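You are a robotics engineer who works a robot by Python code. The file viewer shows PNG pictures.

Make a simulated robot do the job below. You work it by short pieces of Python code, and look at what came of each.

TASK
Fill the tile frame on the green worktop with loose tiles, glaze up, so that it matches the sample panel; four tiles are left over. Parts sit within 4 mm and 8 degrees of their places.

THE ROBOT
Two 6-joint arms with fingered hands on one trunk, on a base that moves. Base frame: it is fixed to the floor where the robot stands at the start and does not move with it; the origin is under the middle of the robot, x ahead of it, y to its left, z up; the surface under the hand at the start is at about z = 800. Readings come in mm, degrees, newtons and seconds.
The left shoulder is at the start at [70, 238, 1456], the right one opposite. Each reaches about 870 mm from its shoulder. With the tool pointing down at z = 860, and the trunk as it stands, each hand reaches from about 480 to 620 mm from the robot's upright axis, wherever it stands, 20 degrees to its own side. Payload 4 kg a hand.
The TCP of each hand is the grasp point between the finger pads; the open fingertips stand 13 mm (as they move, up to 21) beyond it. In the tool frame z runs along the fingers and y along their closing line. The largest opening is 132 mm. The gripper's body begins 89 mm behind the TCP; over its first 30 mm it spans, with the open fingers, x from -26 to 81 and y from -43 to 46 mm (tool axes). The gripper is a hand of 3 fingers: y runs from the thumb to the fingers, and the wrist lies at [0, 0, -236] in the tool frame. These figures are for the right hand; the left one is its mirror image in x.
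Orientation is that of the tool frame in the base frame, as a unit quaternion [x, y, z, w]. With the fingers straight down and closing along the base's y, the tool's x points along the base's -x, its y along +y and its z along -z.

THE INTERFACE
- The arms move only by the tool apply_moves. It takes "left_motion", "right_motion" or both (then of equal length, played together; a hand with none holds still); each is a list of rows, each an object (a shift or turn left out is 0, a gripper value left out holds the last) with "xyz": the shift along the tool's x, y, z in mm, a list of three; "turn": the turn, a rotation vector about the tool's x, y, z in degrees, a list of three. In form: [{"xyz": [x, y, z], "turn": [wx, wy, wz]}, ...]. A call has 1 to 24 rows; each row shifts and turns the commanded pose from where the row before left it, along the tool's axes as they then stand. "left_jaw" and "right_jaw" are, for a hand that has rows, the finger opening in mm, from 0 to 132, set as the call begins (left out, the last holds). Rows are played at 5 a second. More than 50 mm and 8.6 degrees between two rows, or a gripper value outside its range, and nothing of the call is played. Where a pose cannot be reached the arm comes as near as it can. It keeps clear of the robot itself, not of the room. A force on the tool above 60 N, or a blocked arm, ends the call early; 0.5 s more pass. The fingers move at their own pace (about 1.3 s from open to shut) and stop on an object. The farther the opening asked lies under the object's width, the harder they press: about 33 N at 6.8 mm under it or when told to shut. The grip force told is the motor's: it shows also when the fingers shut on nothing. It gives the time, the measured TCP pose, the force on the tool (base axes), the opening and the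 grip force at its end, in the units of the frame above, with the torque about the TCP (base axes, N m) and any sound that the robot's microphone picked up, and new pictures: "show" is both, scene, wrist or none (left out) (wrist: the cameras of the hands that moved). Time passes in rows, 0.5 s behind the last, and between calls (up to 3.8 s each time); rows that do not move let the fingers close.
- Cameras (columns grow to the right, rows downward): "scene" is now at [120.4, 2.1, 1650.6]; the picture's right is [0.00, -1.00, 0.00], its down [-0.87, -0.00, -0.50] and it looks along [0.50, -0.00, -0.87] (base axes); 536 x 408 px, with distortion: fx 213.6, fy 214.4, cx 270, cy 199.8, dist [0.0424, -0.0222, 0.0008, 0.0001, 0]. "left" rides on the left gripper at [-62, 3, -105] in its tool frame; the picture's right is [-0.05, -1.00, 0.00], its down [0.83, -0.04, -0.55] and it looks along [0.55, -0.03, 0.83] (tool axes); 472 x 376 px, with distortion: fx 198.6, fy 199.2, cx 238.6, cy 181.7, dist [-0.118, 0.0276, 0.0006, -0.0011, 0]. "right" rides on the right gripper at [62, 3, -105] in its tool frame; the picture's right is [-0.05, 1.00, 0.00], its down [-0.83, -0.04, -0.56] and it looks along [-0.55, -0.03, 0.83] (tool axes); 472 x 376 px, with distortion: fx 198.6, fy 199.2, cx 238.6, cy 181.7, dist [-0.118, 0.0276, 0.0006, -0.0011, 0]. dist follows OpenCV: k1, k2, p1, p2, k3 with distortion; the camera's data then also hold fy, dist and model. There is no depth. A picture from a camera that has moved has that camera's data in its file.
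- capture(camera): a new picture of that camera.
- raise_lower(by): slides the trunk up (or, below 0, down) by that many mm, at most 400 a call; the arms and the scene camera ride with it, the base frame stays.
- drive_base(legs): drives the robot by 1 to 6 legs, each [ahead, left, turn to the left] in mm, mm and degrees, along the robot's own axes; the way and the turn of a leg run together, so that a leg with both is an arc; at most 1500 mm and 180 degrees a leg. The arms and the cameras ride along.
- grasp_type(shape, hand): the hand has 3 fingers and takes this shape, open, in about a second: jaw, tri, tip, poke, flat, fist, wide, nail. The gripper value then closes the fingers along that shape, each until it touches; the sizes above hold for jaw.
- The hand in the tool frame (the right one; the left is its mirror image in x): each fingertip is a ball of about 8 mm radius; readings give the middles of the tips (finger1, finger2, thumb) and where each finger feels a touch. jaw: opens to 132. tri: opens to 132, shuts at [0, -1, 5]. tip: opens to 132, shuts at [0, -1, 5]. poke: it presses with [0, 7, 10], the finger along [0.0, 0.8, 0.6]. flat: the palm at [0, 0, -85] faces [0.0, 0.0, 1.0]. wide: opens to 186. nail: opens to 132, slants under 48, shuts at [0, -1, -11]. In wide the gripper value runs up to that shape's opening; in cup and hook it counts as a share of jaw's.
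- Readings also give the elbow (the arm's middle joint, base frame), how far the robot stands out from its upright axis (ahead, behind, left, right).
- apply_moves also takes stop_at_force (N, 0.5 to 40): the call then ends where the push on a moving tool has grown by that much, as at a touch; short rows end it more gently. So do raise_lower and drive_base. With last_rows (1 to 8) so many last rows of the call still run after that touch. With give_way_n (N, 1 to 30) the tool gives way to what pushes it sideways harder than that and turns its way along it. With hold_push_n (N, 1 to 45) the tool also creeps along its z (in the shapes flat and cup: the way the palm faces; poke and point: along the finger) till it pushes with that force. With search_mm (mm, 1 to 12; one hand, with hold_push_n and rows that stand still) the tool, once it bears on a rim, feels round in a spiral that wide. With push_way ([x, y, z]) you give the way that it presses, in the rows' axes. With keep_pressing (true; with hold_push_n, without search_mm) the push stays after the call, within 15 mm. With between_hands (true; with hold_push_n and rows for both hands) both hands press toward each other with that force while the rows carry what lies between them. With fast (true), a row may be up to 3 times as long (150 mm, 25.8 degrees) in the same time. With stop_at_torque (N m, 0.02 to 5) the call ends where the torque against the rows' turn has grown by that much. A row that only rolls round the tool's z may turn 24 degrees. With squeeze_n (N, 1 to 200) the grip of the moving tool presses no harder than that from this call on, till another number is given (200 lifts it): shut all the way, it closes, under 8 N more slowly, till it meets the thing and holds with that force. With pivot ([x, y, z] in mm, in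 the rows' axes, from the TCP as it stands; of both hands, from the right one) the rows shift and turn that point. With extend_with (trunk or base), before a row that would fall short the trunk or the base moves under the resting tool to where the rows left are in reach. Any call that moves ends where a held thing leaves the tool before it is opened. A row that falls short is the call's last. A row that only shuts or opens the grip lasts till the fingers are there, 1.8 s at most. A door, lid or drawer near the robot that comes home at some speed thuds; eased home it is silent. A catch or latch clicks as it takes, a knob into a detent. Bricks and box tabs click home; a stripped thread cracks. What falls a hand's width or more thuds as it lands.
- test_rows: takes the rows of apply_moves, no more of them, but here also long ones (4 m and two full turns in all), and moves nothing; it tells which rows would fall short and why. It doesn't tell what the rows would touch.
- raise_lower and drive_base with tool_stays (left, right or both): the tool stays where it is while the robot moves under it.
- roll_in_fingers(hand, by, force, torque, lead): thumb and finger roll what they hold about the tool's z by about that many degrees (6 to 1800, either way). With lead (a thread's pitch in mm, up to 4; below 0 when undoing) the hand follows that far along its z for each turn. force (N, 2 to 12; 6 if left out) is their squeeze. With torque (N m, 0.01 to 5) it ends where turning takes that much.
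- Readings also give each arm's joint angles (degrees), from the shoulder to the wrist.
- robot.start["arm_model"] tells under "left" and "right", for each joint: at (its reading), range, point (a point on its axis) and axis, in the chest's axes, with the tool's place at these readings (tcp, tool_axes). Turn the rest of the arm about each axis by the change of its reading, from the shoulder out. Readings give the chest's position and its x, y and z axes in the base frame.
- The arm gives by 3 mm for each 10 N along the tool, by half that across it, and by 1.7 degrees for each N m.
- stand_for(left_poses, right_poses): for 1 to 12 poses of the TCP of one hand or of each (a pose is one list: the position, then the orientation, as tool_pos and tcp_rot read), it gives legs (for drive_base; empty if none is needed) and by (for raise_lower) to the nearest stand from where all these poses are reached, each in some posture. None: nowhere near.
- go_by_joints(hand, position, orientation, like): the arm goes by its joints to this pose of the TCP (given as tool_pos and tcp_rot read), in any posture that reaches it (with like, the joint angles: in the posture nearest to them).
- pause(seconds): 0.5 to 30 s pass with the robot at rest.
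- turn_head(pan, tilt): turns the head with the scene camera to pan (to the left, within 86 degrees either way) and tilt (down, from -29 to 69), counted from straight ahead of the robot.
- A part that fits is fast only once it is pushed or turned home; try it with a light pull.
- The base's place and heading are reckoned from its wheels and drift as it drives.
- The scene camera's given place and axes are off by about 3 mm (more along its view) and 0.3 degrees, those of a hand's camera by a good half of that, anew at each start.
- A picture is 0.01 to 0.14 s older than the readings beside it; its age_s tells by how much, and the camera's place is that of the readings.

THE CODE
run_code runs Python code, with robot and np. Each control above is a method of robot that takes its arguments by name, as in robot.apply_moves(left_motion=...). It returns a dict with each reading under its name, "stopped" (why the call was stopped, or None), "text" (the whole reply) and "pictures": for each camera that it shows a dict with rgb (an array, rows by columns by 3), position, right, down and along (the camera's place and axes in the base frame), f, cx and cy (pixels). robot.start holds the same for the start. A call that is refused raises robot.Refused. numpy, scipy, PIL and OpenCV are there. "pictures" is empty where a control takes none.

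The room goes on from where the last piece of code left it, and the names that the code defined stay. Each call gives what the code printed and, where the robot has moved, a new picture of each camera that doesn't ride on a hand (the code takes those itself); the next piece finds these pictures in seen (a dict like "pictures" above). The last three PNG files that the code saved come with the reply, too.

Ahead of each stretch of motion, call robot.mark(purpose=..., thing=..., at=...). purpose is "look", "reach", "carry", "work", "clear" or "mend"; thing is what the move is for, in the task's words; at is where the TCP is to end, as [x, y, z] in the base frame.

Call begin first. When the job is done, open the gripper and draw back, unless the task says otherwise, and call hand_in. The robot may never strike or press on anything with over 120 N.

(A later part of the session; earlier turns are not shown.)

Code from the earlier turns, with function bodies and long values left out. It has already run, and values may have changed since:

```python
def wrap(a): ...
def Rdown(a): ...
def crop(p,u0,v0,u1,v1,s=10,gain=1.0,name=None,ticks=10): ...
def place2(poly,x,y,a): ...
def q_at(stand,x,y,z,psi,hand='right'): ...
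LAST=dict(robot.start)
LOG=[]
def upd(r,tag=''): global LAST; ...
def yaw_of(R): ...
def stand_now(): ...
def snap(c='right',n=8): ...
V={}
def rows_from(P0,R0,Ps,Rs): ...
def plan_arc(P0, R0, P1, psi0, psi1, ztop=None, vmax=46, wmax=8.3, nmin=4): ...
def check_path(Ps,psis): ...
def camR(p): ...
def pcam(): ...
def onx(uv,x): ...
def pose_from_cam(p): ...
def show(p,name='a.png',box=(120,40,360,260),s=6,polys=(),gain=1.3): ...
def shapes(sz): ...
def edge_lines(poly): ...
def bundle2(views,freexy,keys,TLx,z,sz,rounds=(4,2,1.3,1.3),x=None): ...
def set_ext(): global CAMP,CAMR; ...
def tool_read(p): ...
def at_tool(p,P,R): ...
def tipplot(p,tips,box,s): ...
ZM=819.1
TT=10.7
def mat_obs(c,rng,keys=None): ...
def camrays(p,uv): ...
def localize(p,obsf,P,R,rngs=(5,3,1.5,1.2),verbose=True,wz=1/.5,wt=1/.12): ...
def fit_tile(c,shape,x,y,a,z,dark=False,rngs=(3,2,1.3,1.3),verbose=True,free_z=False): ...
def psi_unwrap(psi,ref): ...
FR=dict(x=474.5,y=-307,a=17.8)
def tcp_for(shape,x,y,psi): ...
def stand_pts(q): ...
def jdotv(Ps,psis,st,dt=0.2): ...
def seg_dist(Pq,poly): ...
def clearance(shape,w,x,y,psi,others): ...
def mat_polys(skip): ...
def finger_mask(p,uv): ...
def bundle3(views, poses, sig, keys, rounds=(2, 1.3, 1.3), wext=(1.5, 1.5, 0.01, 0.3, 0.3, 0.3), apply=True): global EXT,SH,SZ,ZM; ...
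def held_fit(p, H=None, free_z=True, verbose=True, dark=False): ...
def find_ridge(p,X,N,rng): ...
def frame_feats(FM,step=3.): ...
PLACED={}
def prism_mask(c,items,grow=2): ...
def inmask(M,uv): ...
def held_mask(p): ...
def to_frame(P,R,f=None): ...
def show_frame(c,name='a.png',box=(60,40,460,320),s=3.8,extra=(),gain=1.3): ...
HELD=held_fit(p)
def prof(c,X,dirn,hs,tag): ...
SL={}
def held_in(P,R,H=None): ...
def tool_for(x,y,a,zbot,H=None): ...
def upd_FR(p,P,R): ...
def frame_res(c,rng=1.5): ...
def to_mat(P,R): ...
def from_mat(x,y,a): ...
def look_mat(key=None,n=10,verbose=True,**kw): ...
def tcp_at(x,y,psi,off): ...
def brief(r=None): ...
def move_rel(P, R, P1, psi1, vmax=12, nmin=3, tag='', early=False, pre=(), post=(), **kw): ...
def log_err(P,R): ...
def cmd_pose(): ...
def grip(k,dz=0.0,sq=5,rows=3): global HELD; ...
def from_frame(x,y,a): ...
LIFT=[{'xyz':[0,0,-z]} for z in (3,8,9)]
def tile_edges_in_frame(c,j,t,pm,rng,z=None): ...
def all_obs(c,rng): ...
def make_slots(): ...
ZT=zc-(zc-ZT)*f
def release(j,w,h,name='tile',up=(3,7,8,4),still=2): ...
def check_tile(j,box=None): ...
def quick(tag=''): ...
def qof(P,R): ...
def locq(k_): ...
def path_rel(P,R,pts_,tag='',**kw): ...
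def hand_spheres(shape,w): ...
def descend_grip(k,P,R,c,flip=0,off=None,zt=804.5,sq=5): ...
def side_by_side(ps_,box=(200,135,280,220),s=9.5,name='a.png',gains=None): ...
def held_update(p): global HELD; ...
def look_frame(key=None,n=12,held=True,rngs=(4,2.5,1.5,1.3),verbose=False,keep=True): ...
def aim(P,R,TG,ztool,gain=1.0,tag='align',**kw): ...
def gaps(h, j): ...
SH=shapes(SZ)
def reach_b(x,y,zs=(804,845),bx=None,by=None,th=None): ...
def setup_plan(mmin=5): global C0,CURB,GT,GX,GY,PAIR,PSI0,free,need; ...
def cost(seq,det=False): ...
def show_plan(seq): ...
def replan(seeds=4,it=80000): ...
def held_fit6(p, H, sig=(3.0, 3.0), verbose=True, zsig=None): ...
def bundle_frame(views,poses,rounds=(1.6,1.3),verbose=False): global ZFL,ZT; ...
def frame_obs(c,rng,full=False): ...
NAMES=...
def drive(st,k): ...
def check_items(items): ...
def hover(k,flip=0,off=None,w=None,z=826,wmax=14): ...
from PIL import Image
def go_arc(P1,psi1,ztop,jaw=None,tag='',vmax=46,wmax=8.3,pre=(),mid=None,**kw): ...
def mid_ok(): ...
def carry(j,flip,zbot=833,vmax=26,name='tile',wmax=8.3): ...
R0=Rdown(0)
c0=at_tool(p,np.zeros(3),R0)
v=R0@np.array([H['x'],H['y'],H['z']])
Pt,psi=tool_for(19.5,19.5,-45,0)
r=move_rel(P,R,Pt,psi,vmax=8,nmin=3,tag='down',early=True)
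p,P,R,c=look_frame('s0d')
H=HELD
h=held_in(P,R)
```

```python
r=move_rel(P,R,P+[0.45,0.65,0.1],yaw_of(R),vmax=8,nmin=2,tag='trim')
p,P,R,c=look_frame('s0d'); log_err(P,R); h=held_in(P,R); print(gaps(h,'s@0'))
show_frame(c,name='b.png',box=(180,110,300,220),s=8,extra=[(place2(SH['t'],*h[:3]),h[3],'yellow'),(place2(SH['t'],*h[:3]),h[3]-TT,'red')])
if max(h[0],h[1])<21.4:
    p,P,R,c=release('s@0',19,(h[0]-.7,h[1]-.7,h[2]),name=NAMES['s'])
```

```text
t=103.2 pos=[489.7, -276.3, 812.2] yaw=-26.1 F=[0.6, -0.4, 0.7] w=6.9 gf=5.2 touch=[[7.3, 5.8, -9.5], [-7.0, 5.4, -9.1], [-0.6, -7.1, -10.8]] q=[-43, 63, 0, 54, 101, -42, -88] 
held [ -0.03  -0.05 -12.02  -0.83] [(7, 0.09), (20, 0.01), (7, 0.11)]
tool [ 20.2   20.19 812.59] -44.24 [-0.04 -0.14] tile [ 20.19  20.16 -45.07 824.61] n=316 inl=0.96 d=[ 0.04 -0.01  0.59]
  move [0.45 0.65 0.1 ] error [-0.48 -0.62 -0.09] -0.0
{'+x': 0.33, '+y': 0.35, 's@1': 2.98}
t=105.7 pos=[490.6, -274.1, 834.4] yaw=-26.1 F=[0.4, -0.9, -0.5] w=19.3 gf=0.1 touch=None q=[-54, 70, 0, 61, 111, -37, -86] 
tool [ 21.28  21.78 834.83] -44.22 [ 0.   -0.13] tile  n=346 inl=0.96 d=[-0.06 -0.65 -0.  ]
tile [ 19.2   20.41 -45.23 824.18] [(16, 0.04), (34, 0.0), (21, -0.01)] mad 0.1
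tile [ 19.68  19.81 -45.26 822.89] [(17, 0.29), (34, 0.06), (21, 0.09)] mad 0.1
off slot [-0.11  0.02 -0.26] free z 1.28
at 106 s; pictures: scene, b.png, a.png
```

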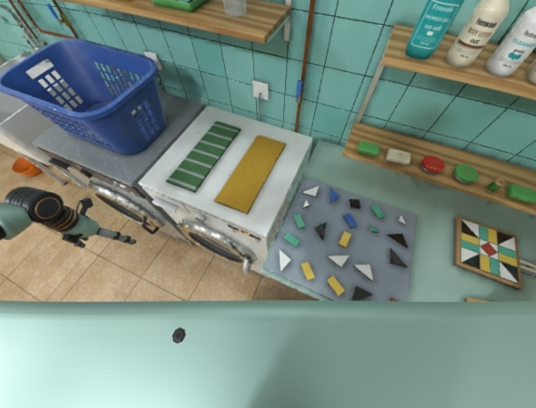

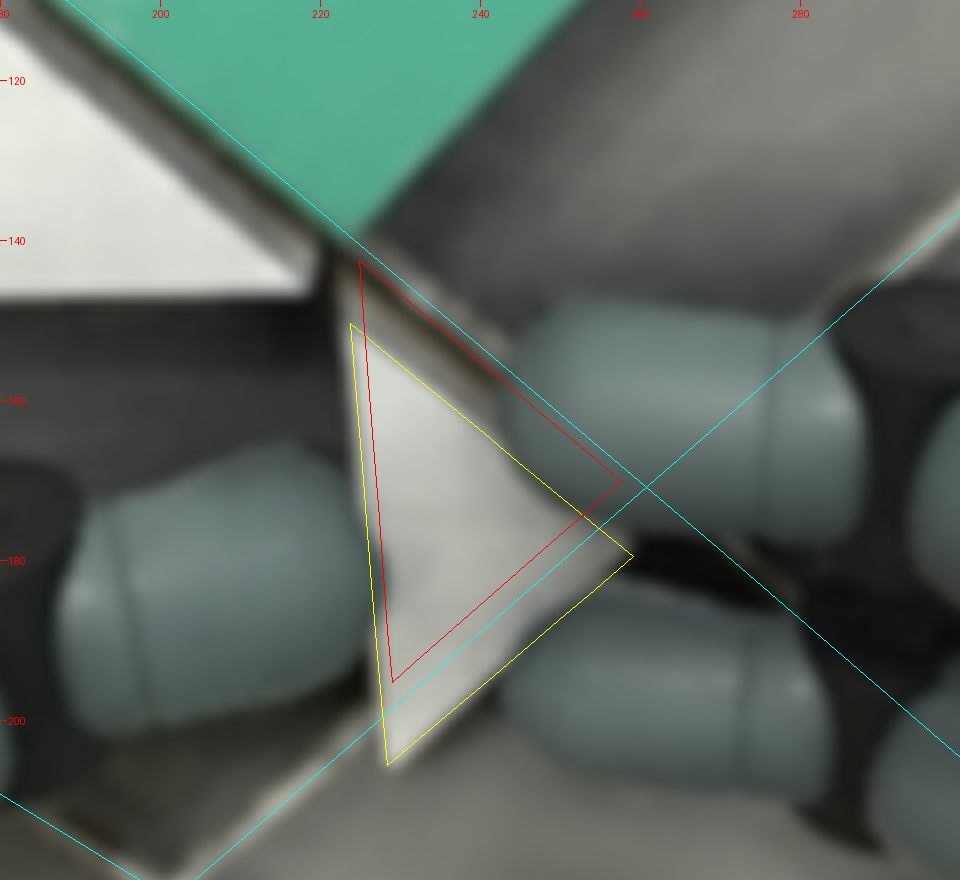

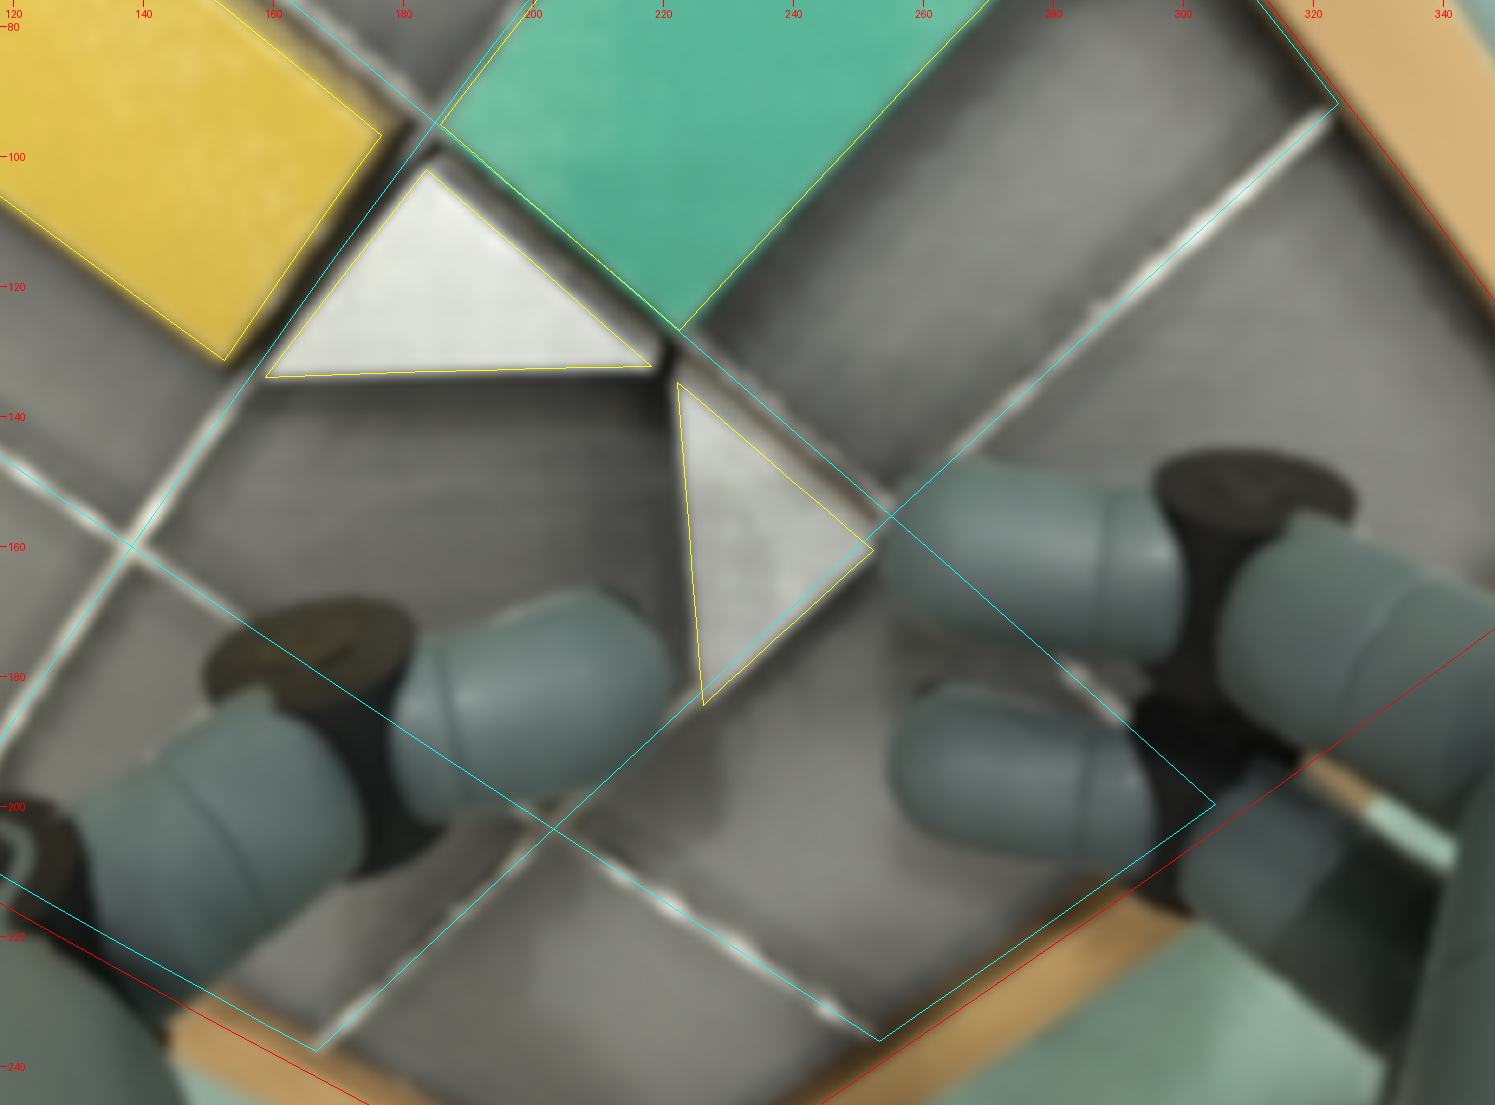

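```python
on=False
for tag,r in LOG:
    if r.get('right_touch'):
        print(f"{tag:8s} t={r['clock']:6.1f} z={r['right_tool_pos'][2]:.1f} w={r['right_gripper_width']} gf={r['right_gripper_force']} touch={r['right_touch']} tips={r['right_fingertips']}")
ims=[]
for key in ('s3g','mid','s0h','s0d'):
    q=V[key]; ims.append(crop(q,200,135,280,215,s=9,ticks=20,gain=1.3))
W=Image.new('RGB',(1440,1440))
for i,I in enumerate(ims): W.paste(I,((i%2)*720,(i//2)*720))
W.save('a.png')
```

```text
close    t=  13.6 z=823.7 w=9.3 gf=5.7 touch=[[7.2, 5.8, 4.7], [-7.5, 5.7, 4.8], [0.5, -6.2, 4.0]] tips=[[12.0, 11.1, 4.8], [-11.3, 10.4, 4.8], [0.7, -13.9, 3.7]]
press    t=  18.5 z=822.3 w=28.2 gf=0.1 touch=[[13.3, 20.6, 14.1], [-9.8, 20.5, 14.0], [2.0, -26.2, 14.0]] tips=[[11.7, 21.2, 4.4], [-11.6, 21.3, 4.8], [-0.7, -22.7, 4.0]]
close    t=  19.2 z=822.6 w=15.8 gf=0.0 touch=[None, None, [1.1, -19.2, 14.8]] tips=[[11.6, 15.8, 5.0], [-12.6, 15.2, 5.5], [-0.2, -17.2, 4.7]]
lift     t=  20.3 z=827.5 w=8.3 gf=4.7 touch=[[6.5, 7.4, 5.0], [-6.8, 7.0, 5.1], [0.0, -4.9, 3.6]] tips=[[11.9, 12.1, 5.4], [-11.9, 12.1, 5.0], [0.1, -12.3, 3.4]]
pause    t=  22.8 z=827.1 w=8.2 gf=4.9 touch=[[7.0, 9.0, 5.2], [-7.9, 7.4, 4.9], [-1.0, -5.2, 5.4]] tips=[[11.9, 12.1, 5.4], [-11.9, 12.1, 5.0], [0.1, -12.3, 3.4]]
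press    t=  35.1 z=805.8 w=38.5 gf=0.0 touch=[[10.6, 22.6, -2.8], [-12.3, 22.8, -3.5], [0.1, -27.8, -2.9]] tips=[[12.8, 26.8, -10.6], [-11.5, 27.0, -11.0], [0.7, -27.8, -12.1]]
close    t=  35.8 z=806.2 w=29.3 gf=0.1 touch=[[11.6, 13.1, -7.3], [-11.0, 13.5, -6.1], [1.0, -21.6, -5.8]] tips=[[11.2, 20.2, -11.0], [-11.8, 20.7, -11.6], [0.0, -24.6, -12.2]]
lift     t=  37.0 z=825.6 w=24.2 gf=5.6 touch=[[12.2, 12.8, -11.2], [-11.5, 11.7, -10.8], [0.0, -15.7, -12.1]] tips=[[12.3, 19.7, -10.2], [-12.7, 18.8, -11.2], [0.2, -22.7, -11.4]]
carry    t=  42.2 z=830.0 w=24.2 gf=5.0 touch=[[11.8, 13.8, -11.1], [-10.4, 12.2, -11.7], [0.3, -16.0, -12.3]] tips=[[12.3, 19.7, -10.2], [-12.7, 18.8, -11.2], [0.2, -22.7, -11.4]]
align    t=  43.3 z=817.9 w=24.2 gf=5.2 touch=[[11.8, 12.2, -10.6], [-11.0, 11.9, -10.3], [0.3, -15.7, -12.1]] tips=[[12.3, 19.7, -10.2], [-12.7, 18.8, -11.2], [0.2, -22.7, -11.4]]
lower    t=  44.5 z=814.5 w=24.2 gf=5.1 touch=[[11.9, 13.1, -11.4], [-11.0, 12.2, -10.9], [0.3, -15.8, -12.3]] tips=[[12.3, 19.7, -10.2], [-12.7, 18.8, -11.2], [0.2, -22.7, -11.4]]
down     t=  51.2 z=805.2 w=32.2 gf=0.0 touch=[[11.9, 19.3, -1.7], [-11.1, 19.7, -2.2], None] tips=[[12.1, 24.8, -10.1], [-11.8, 23.7, -10.0], [0.2, -24.6, -12.1]]
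close    t=  52.4 z=805.8 w=25.1 gf=4.9 touch=[[11.7, 13.2, -10.6], [-11.5, 13.1, -10.7], [0.3, -14.8, -11.7]] tips=[[11.6, 20.2, -10.8], [-11.3, 20.7, -10.8], [-0.1, -21.6, -12.8]]
carry    t=  57.0 z=829.9 w=24.6 gf=5.0 touch=[[12.3, 12.6, -10.7], [-12.1, 13.2, -11.1], [-0.3, -15.0, -11.7]] tips=[[11.6, 20.2, -10.8], [-11.3, 20.7, -10.8], [-0.1, -21.6, -12.8]]
align    t=  58.2 z=815.4 w=24.6 gf=5.0 touch=[[11.6, 12.7, -11.1], [-12.1, 13.4, -10.2], [0.5, -15.4, -12.9]] tips=[[11.6, 20.2, -10.8], [-11.3, 20.7, -10.8], [-0.1, -21.6, -12.8]]
lower    t=  58.9 z=814.6 w=24.6 gf=5.0 touch=[[11.9, 13.5, -11.0], [-11.1, 13.1, -10.8], [0.3, -14.9, -11.6]] tips=[[11.6, 20.2, -10.8], [-11.3, 20.7, -10.8], [-0.1, -21.6, -12.8]]
lower    t=  59.8 z=812.6 w=24.6 gf=4.8 touch=[[11.5, 12.7, -11.0], [-12.0, 13.2, -11.0], [-0.5, -14.9, -11.8]] tips=[[11.6, 20.2, -10.8], [-11.3, 20.7, -10.8], [-0.1, -21.6, -12.8]]
         t=  60.3 z=812.6 w=24.6 gf=4.9 touch=[[12.4, 13.1, -11.0], [-12.6, 13.1, -10.1], [0.1, -14.6, -12.6]] tips=[[11.6, 20.2, -10.8], [-11.3, 20.7, -10.8], [-0.1, -21.6, -12.8]]
         t=  60.8 z=812.6 w=24.6 gf=4.9 touch=[[12.0, 12.9, -10.7], [-12.2, 12.9, -11.0], [0.0, -15.3, -12.5]] tips=[[11.6, 20.2, -10.8], [-11.3, 20.7, -10.8], [-0.1, -21.6, -12.8]]
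         t=  61.3 z=812.6 w=24.6 gf=4.7 touch=[[11.7, 13.0, -10.9], [-12.3, 12.8, -11.0], [0.4, -15.4, -12.2]] tips=[[11.6, 20.2, -10.8], [-11.3, 20.7, -10.8], [-0.1, -21.6, -12.8]]
         t=  61.9 z=812.6 w=24.6 gf=5.2 touch=[[11.4, 12.6, -10.7], [-11.5, 12.5, -10.1], [0.0, -14.7, -11.9]] tips=[[11.6, 20.2, -10.8], [-11.3, 20.7, -10.8], [-0.1, -21.6, -12.8]]
trim     t=  62.2 z=812.9 w=24.6 gf=5.2 touch=[[11.6, 12.9, -11.3], [-12.3, 12.6, -11.3], [-0.5, -14.9, -11.9]] tips=[[11.6, 20.2, -10.8], [-11.3, 20.7, -10.8], [-0.1, -21.6, -12.8]]
down     t=  74.9 z=804.9 w=19.2 gf=0.1 touch=[None, [-11.8, 15.9, -3.6], [-0.2, -18.0, -2.8]] tips=[[12.2, 17.7, -10.8], [-11.2, 17.7, -10.8], [0.3, -18.1, -12.3]]
close    t=  76.0 z=805.2 w=9.0 gf=3.7 touch=[[6.7, 6.7, -6.5], [-8.2, 6.3, -6.1], [0.0, -7.0, -12.3]] tips=[[11.6, 12.3, -11.1], [-11.6, 11.3, -10.9], [-0.3, -14.1, -11.9]]
carry    t=  81.1 z=826.8 w=6.9 gf=4.1 touch=[[7.4, 7.0, -6.9], [-6.4, 5.7, -7.4], [-0.4, -7.0, -10.9]] tips=[[11.6, 12.3, -11.1], [-11.6, 11.3, -10.9], [-0.3, -14.1, -11.9]]
align    t=  82.7 z=822.5 w=6.9 gf=3.5 touch=[[7.4, 6.8, -7.4], [-7.0, 6.0, -8.9], [-0.1, -6.4, -10.5]] tips=[[11.6, 12.3, -11.1], [-11.6, 11.3, -10.9], [-0.3, -14.1, -11.9]]
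trim     t=  83.6 z=821.7 w=6.9 gf=3.7 touch=[[7.3, 7.1, -7.0], [-6.7, 5.6, -7.8], [0.2, -6.9, -10.5]] tips=[[11.6, 12.3, -11.1], [-11.6, 11.3, -10.9], [-0.3, -14.1, -11.9]]
close    t=  94.3 z=805.6 w=8.8 gf=4.8 touch=[[7.9, 6.8, -6.2], [-8.2, 6.9, -5.3], [0.6, -6.9, -11.8]] tips=[[11.3, 10.9, -11.4], [-12.4, 10.5, -11.1], [-0.4, -13.6, -12.4]]
carry    t=  98.2 z=833.9 w=7.3 gf=5.7 touch=[[6.2, 6.4, -8.2], [-7.5, 5.6, -6.3], [-0.3, -7.2, -10.8]] tips=[[11.3, 10.9, -11.4], [-12.4, 10.5, -11.1], [-0.7, -14.3, -12.0]]
carry    t= 101.8 z=828.6 w=7.0 gf=5.2 touch=[[7.3, 6.1, -8.6], [-7.5, 4.8, -7.9], [0.4, -7.0, -10.1]] tips=[[11.3, 10.9, -11.4], [-11.3, 9.8, -11.4], [0.3, -14.1, -10.3]]
down     t= 102.7 z=812.2 w=6.9 gf=4.7 touch=[[7.5, 6.4, -8.6], [-6.0, 5.4, -9.1], [0.0, -7.4, -11.3]] tips=[[11.3, 10.9, -11.4], [-11.3, 9.8, -11.4], [0.3, -14.1, -10.3]]
trim     t= 103.2 z=812.2 w=6.9 gf=5.2 touch=[[7.3, 5.8, -9.5], [-7.0, 5.4, -9.1], [-0.6, -7.1, -10.8]] tips=[[11.3, 10.9, -11.4], [-11.3, 9.8, -11.4], [0.3, -14.1, -10.3]]
at 106 s; pictures: a.png
```

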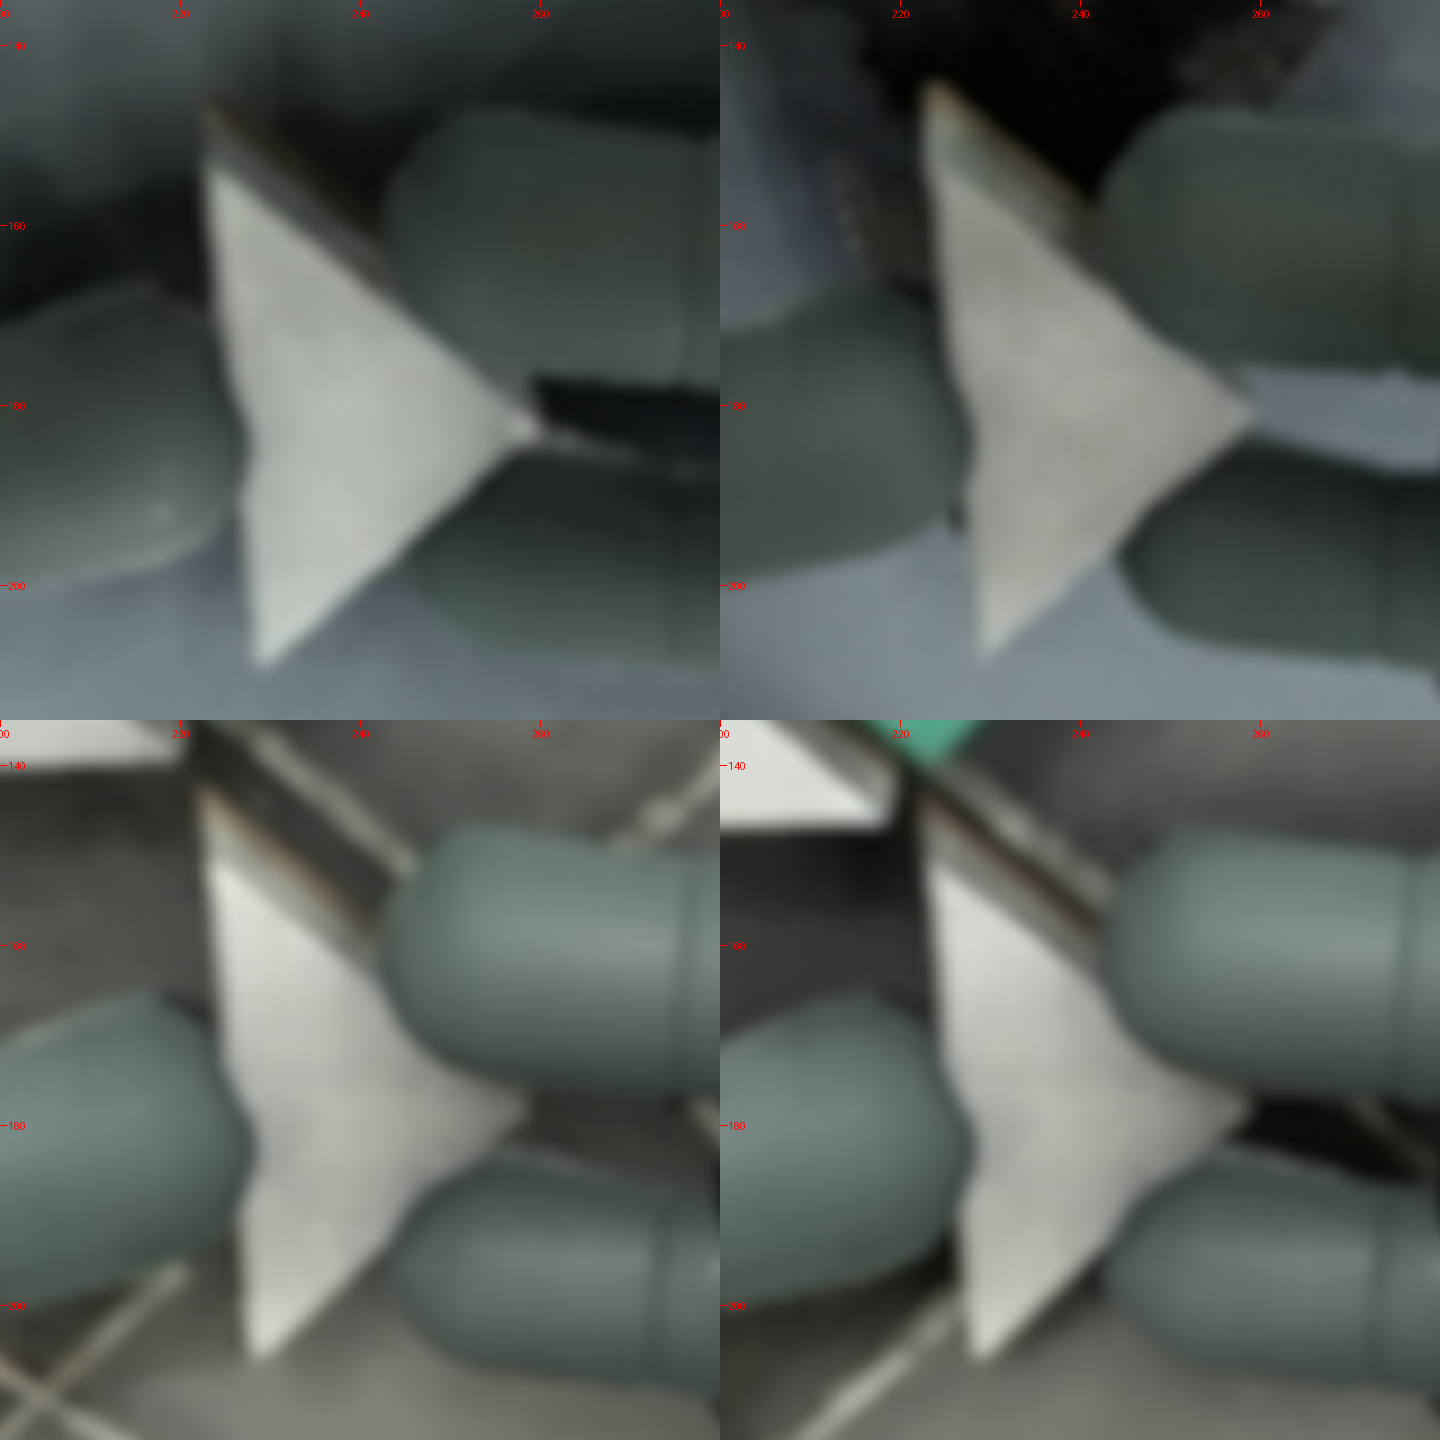

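```python
p,P,R,c=hover('s1')
show(c,name='b.png',box=(100,40,380,260),s=3,polys=[(q,ZM,'yellow') for q in mat_polys('').values()])
p,P,R,c,par=descend_grip('s1',P,R,c); HELD['x0']=HELD['x']
show(c,box=(170,120,310,230),s=6,polys=[(place2(SH['t'],*par[:3]),ZM,'yellow')])
```

```text
rows 12 turn 62 margins [13. 53. 99. 46. 53. 36. 54.]
t=108.6 pos=[728.7, 67.7, 827.3] yaw=35.6 F=[-0.2, -0.3, -0.6] w=19.3 gf=0.0 touch=None q=[21, 31, 0, 50, 29, -77, -118] 
loc {'n': 129, 'mad': 0.12605617082151319, 'inl': 0.8527131782945736, 'd': array([-1.18,  0.73, -0.21, -0.11, -0.14, -0.33])}
tool [727.01  68.27 826.32] 35.09 [-0.1  -0.33]
tile [727.08  70.22  35.28 818.88] [(10, 0.05), (34, 0.01), (18, -0.01)] mad 0.1
t=109.8 pos=[728.1, 71.6, 805.9] yaw=35.5 F=[0.4, -0.2, 1.1] w=19.3 gf=0.0 touch=[[10.4, 16.7, -2.8], None, None] q=[24, 29, 0, 44, 28, -73, -120] 
tool [727.15  70.83 805.19] 35.37 [-0.07 -0.34]
  move [  0.59   1.21 -22.11] error [-0.45  1.35  0.98] 0.09
tile in tool [  0.46  -0.49 -13.68]
t=111.1 pos=[727.8, 72.1, 805.4] yaw=35.5 F=[-0.8, -0.5, 0.3] w=9.3 gf=4.5 touch=[[7.2, 7.6, -6.5], [-7.5, 5.2, -7.2], [-0.2, -6.8, -11.6]] q=[24, 29, 0, 44, 28, -73, -120] 
tool [726.61  73.02 803.57] 35.27 [ 0.08 -0.22]
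tile [725.85  72.78  36.55 818.88] [(13, 0.27), (20, -0.0), (8, 0.06)] mad 0.08
HELD {'k': 's1', 's': 't', 'x': 0.78, 'y': 0.18, 'z': -15.31, 'a': 1.28}
at 111 s; pictures: scene, b.png, a.png
```

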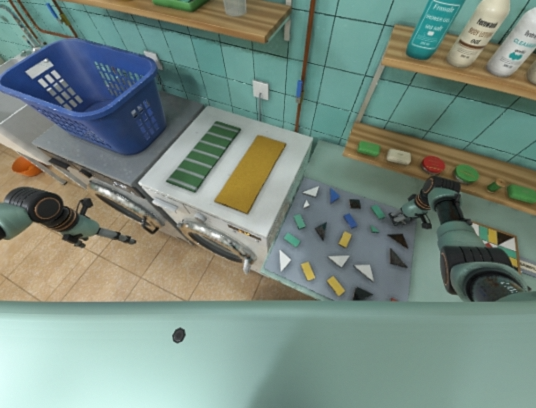

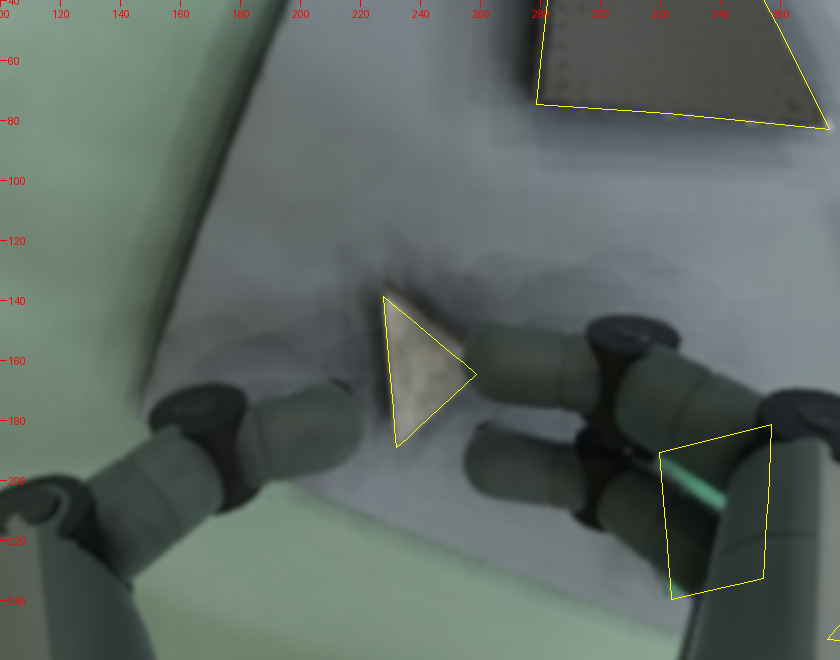

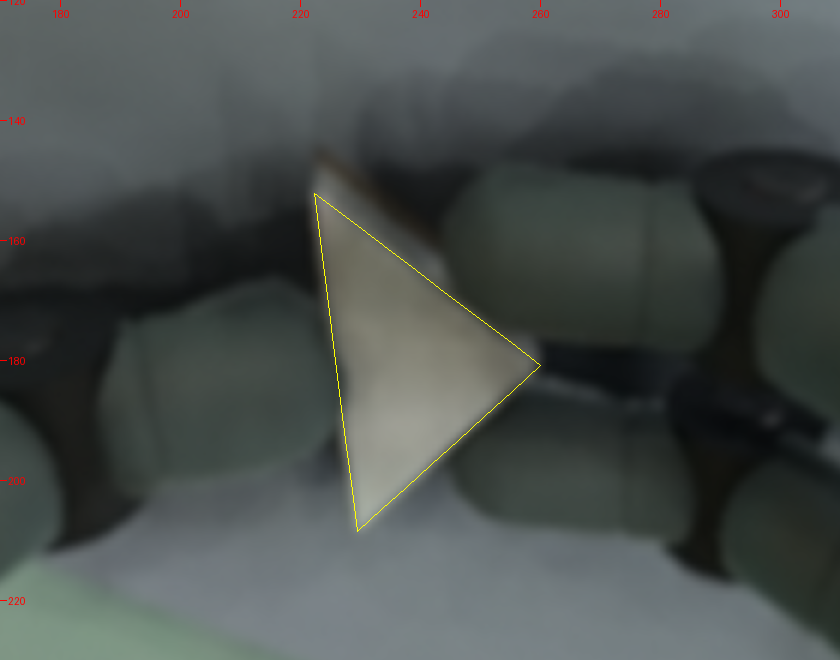

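```python
HELD=held_fit(p,dict(HELD,z=-14.2,x=0.1),free_z=False); HELD['x0']=HELD['x']
r=carry('s@3',0,zbot=832,vmax=34,name=NAMES['s']); print(r['stopped'])
if not r['stopped']:
    p,P,R,c=look_frame('s3h',rngs=(6,3,1.5,1.3)); print(FR,LAST['right_fingertips'])
    h=held_in(P,R)
    show_frame(c,box=(180,120,300,220),s=8,extra=[(place2(SH['t'],*h[:3]),h[3],'yellow'),(place2(SH['t'],*h[:3]),h[3]-TT,'red')])
```

```text
held [ -0.17   0.08 -14.2    1.33] [(12, 0.71), (20, 0.04), (8, 0.07)]
Traceback (most recent call last):
  File "code97", line 2, in <module>
    r=carry('s@3',0,zbot=832,vmax=34,name=NAMES['s']); print(r['stopped'])
  File "code91", line 25, in carry
    return go_arc([x,y,Pt[2]],a,Pt[2]+3,tag='carry',vmax=vmax,wmax=wmax,pre=LIFT,mid=mid_ok)
  File "code91", line 6, in go_arc
    Ps,Rs,psis=plan_arc(Pa,R0,np.array(P1,float),a0,a0+d,ztop,vmax=vmax,wmax=wmax); c=check_path(np.vstack([Pa,Ps]),np.r_[a0,psis])
               ~~~~~~~~^^^^^^^^^^^^^^^^^^^^^^^^^^^^^^^^^^^^^^^^^^^^^^^^^^^^^^^^^^^
  File "code20", line 28, in plan_arc
    uu=np.interp(e*s[-1],s,u); Ps=np.stack([np.interp(uu,u,C[:,k]) for k in range(3)],1); hh=np.interp(uu,u,h)
                 ^
UnboundLocalError: cannot access local variable 'e' where it is not associated with a value
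at 111 s; pictures: scene
```

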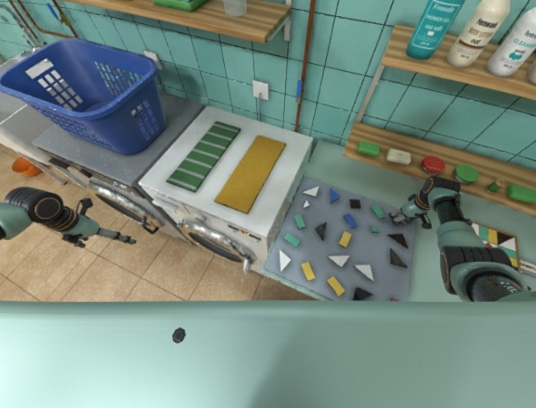

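```python
def go_arc(P1,psi1,ztop,jaw=None,tag='',vmax=46,wmax=8.3,pre=(),mid=None,**kw):
    P0,R0=cmd_pose(); a0=yaw_of(R0); Pa=P0+R0@np.sum([r['xyz'] for r in pre],0) if pre else P0
    q1=q_at(stand_now(),*P1,psi1); assert q1 is not None,'out of reach'
    best=None
    for d in (wrap(psi1-a0),wrap(psi1-a0)+360,wrap(psi1-a0)-360):
        if abs(d)>345: continue
        Ps,Rs,psis=plan_arc(Pa,R0,np.array(P1,float),a0,a0+d,ztop,vmax=vmax,wmax=wmax); c=check_path(np.vstack([Pa,Ps]),np.r_[a0,psis])
        if c is not None and c[1]<60 and (best is None or len(Ps)<len(best[0])): best=(Ps,Rs,c,d)
    assert best is not None,'no path'
    Ps,Rs,c,d=best; print('rows',len(Ps)+len(pre),'turn',round(d),'margins',c[0]); assert c[0].min()>0.5
    rows=list(pre)+rows_from(Pa,R0,Ps,Rs); n=len(rows); parts=[rows] if n<=24 else [rows[:n//2],rows[n//2:]]
    if max(np.linalg.norm(r_.get('turn',0)) for r_ in rows)>8.55: kw['fast']=True
    for i,rw in enumerate(parts):
        tx=robot.test_rows(right_motion=rw)['text']; assert 'every row is in reach' in tx,tx
        a=dict(right_motion=rw,**kw)
        if jaw is not None and i==0: a['right_jaw']=float(jaw)
        r=upd(robot.apply_moves(**a),tag); brief()
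        if r['stopped']: break
        if mid and i<len(parts)-1 and not mid(): r=dict(r,stopped='mid check'); break
    return r
r=carry('s@3',0,zbot=832,vmax=34,wmax=12,name=NAMES['s']); print(r['stopped'])
if not r['stopped']:
    p,P,R,c=look_frame('s3h',rngs=(6,3,1.5,1.3)); print(FR,LAST['right_fingertips'])
    h=held_in(P,R)
    show_frame(c,box=(180,120,300,220),s=8,extra=[(place2(SH['t'],*h[:3]),h[3],'yellow'),(place2(SH['t'],*h[:3]),h[3]-TT,'red')])
```

```text
rows 18 turn -154 margins [31. 53. 99. 39. 62. 38. 54.]
t=115.2 pos=[501.0, -314.7, 828.4] yaw=-118.2 F=[-0.4, 0.7, -0.5] w=7.5 gf=4.0 touch=[[7.0, 6.4, -7.1], [-7.2, 5.1, -6.9], [-0.7, -6.9, -10.7]] q=[-34, 63, 0, 41, 103, -49, -7] 
None
held [  0.05  -0.29 -13.5    0.15] [(9, 0.1), (21, 0.11), (8, 0.43)]
tool [ 21.42 -19.06 828.66] -136.21 [0.1  0.27] tile [  21.24  -18.87 -136.06  842.16] n=329 inl=0.88 d=[1.8  1.39 0.51]
{'x': np.float64(475.4846379783656), 'y': np.float64(-303.2282588239731), 'a': np.float64(18.10447490666718)} [[12.3, 11.3, -11.5], [-11.3, 10.2, -10.8], [0.3, -14.4, -12.6]]
at 115 s; pictures: scene, a.png
```

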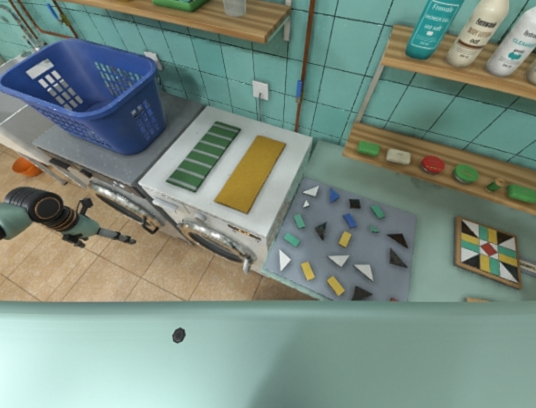

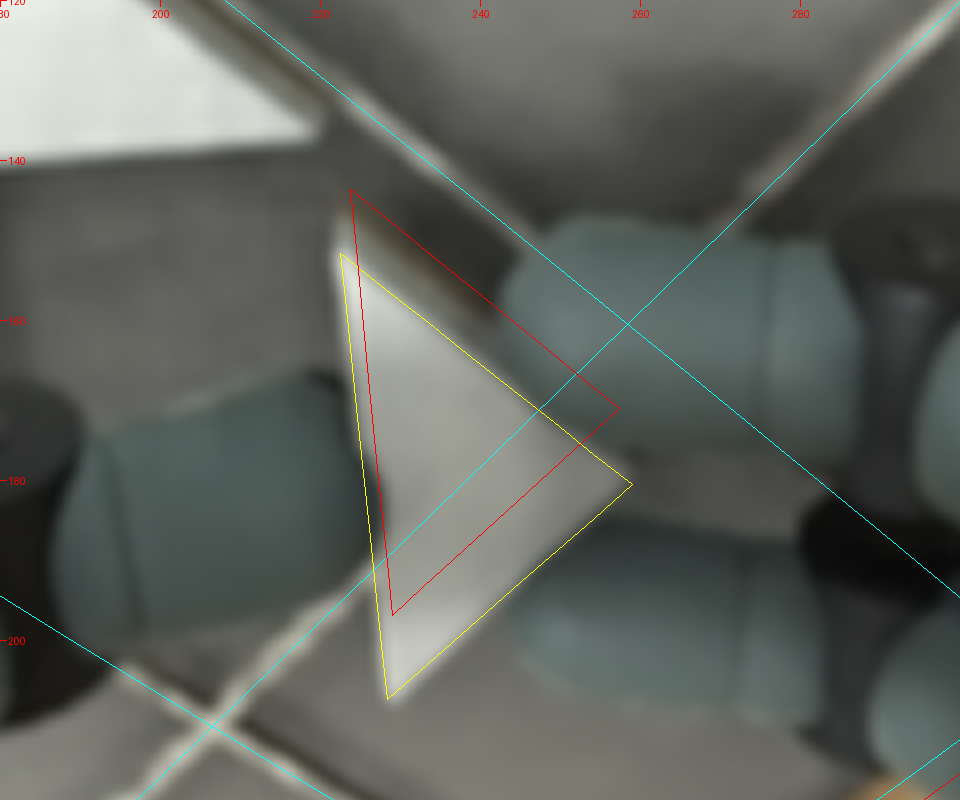

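```python
TG=(19.85,-19.85,-135)
p,P,R,c,h=aim(P,R,TG,813.8,vmax=8,early=True); g=gaps(h,'s@3'); print(g)
if max(abs(h[0]-TG[0]),abs(h[1]-TG[1]))<0.45:
    p,P,R,c=release('s@3',19,h,name=NAMES['s'])
else:
    show_frame(c,box=(180,120,300,220),s=8,extra=[(place2(SH['t'],*h[:3]),h[3],'yellow'),(place2(SH['t'],*h[:3]),h[3]-TT,'red')])
```

```text
t=116.3 pos=[499.6, -313.5, 814.0] yaw=-117.2 F=[-0.1, 0.3, 0.0] w=7.5 gf=3.6 touch=[[6.5, 6.5, -6.5], [-7.2, 4.6, -6.7], [0.4, -6.5, -10.3]] q=[-27, 59, 0, 34, 98, -51, -11] 
held [ -0.1   -0.46 -13.2    0.36] [(10, 0.2), (19, 0.09), (8, 0.21)]
tool [ 19.38 -19.21 813.47] -135.28 [-0.03  0.22] tile [  18.99  -19.01 -134.92  826.67] n=310 inl=0.87 d=[ 0.18 -1.58  0.1 ]
  move [ -1.4   -1.04 -14.86] error [-0.64  0.88 -0.33] -0.13
  off target [-0.86  0.84  0.08]
{'+x': 1.53, '-y': 1.5, 's@0': 2.44}
at 116 s; pictures: scene, a.png
```

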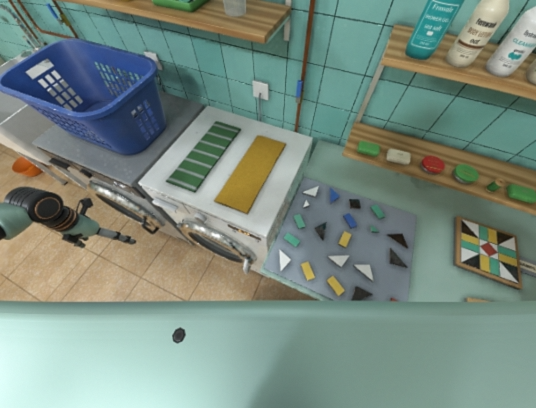

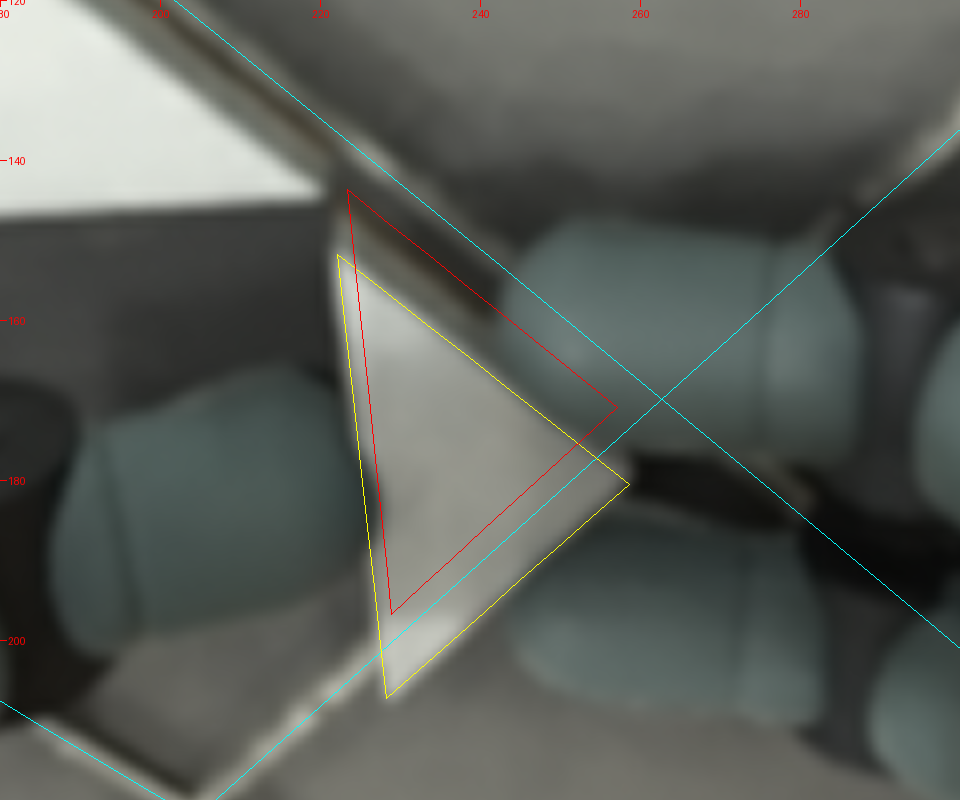

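```python
TG=(19.9,-19.9,-135)
p,P,R,c,h=aim(P,R,TG,813.0,vmax=8,nmin=2,gain=0.95,tag='trim'); g=gaps(h,'s@3'); print(g)
if max(abs(h[0]-TG[0]),abs(h[1]-TG[1]))<0.45:
    p,P,R,c=release('s@3',19,h,name=NAMES['s'])
else:
    show_frame(c,box=(180,120,300,220),s=8,extra=[(place2(SH['t'],*h[:3]),h[3],'yellow'),(place2(SH['t'],*h[:3]),h[3]-TT,'red')])
```

```text
t=117.1 pos=[501.6, -315.8, 813.2] yaw=-117.2 F=[-0.3, -0.3, -0.3] w=7.5 gf=3.5 touch=[[6.5, 6.5, -7.3], [-6.8, 5.2, -7.3], [0.6, -7.3, -10.9]] q=[-25, 59, 0, 33, 98, -52, -12] 
held [ -0.14  -0.49 -13.09   0.34] [(10, 0.21), (20, 0.1), (8, 0.33)]
tool [ 20.75 -20.87 813.16] -135.3 [-0.04  0.19] tile [  20.31  -20.66 -134.96  826.24] n=303 inl=0.86 d=[-0.5   1.3   0.65]
  move [ 0.87 -0.89 -0.47] error [ 0.5  -0.76  0.16] 0.06
  off target [ 0.41 -0.76  0.04]
{'+x': 0.22, '-y': -0.14, 's@0': 3.67}
at 117 s; pictures: scene, a.png
```

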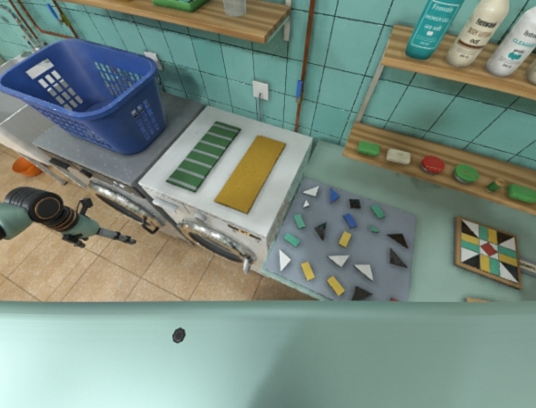

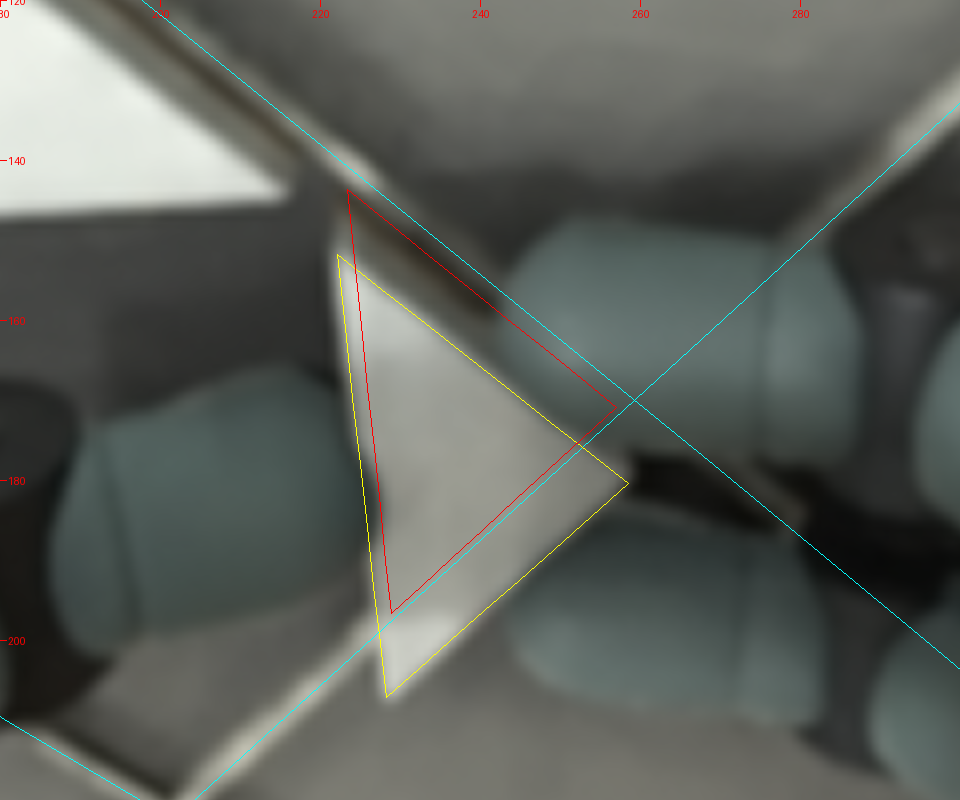

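```python
p,P,R,c=release('s@3',19,(h[0]-.4,h[1]+.4,h[2]),name=NAMES['s'])
```

```text
t=119.5 pos=[502.4, -316.6, 835.7] yaw=-117.2 F=[0.7, 1.2, 0.1] w=17.6 gf=0.1 touch=None q=[-36, 64, 0, 42, 106, -49, -7] 
tool [ 20.51 -21.23 835.85] -135.28 [-0.08  0.16] tile  n=332 inl=0.88 d=[-0.36 -0.31  0.31]
tile [  20.45  -20.01 -135.23  823.46] [(19, -0.01), (34, 0.0), (18, -0.0)] mad 0.09
tile [  20.22  -20.2  -135.19  822.89] [(19, 0.1), (34, 0.05), (18, 0.09)] mad 0.09
off slot [ 0.43 -0.42 -0.19] free z 0.57
at 120 s; pictures: scene, a.png
```

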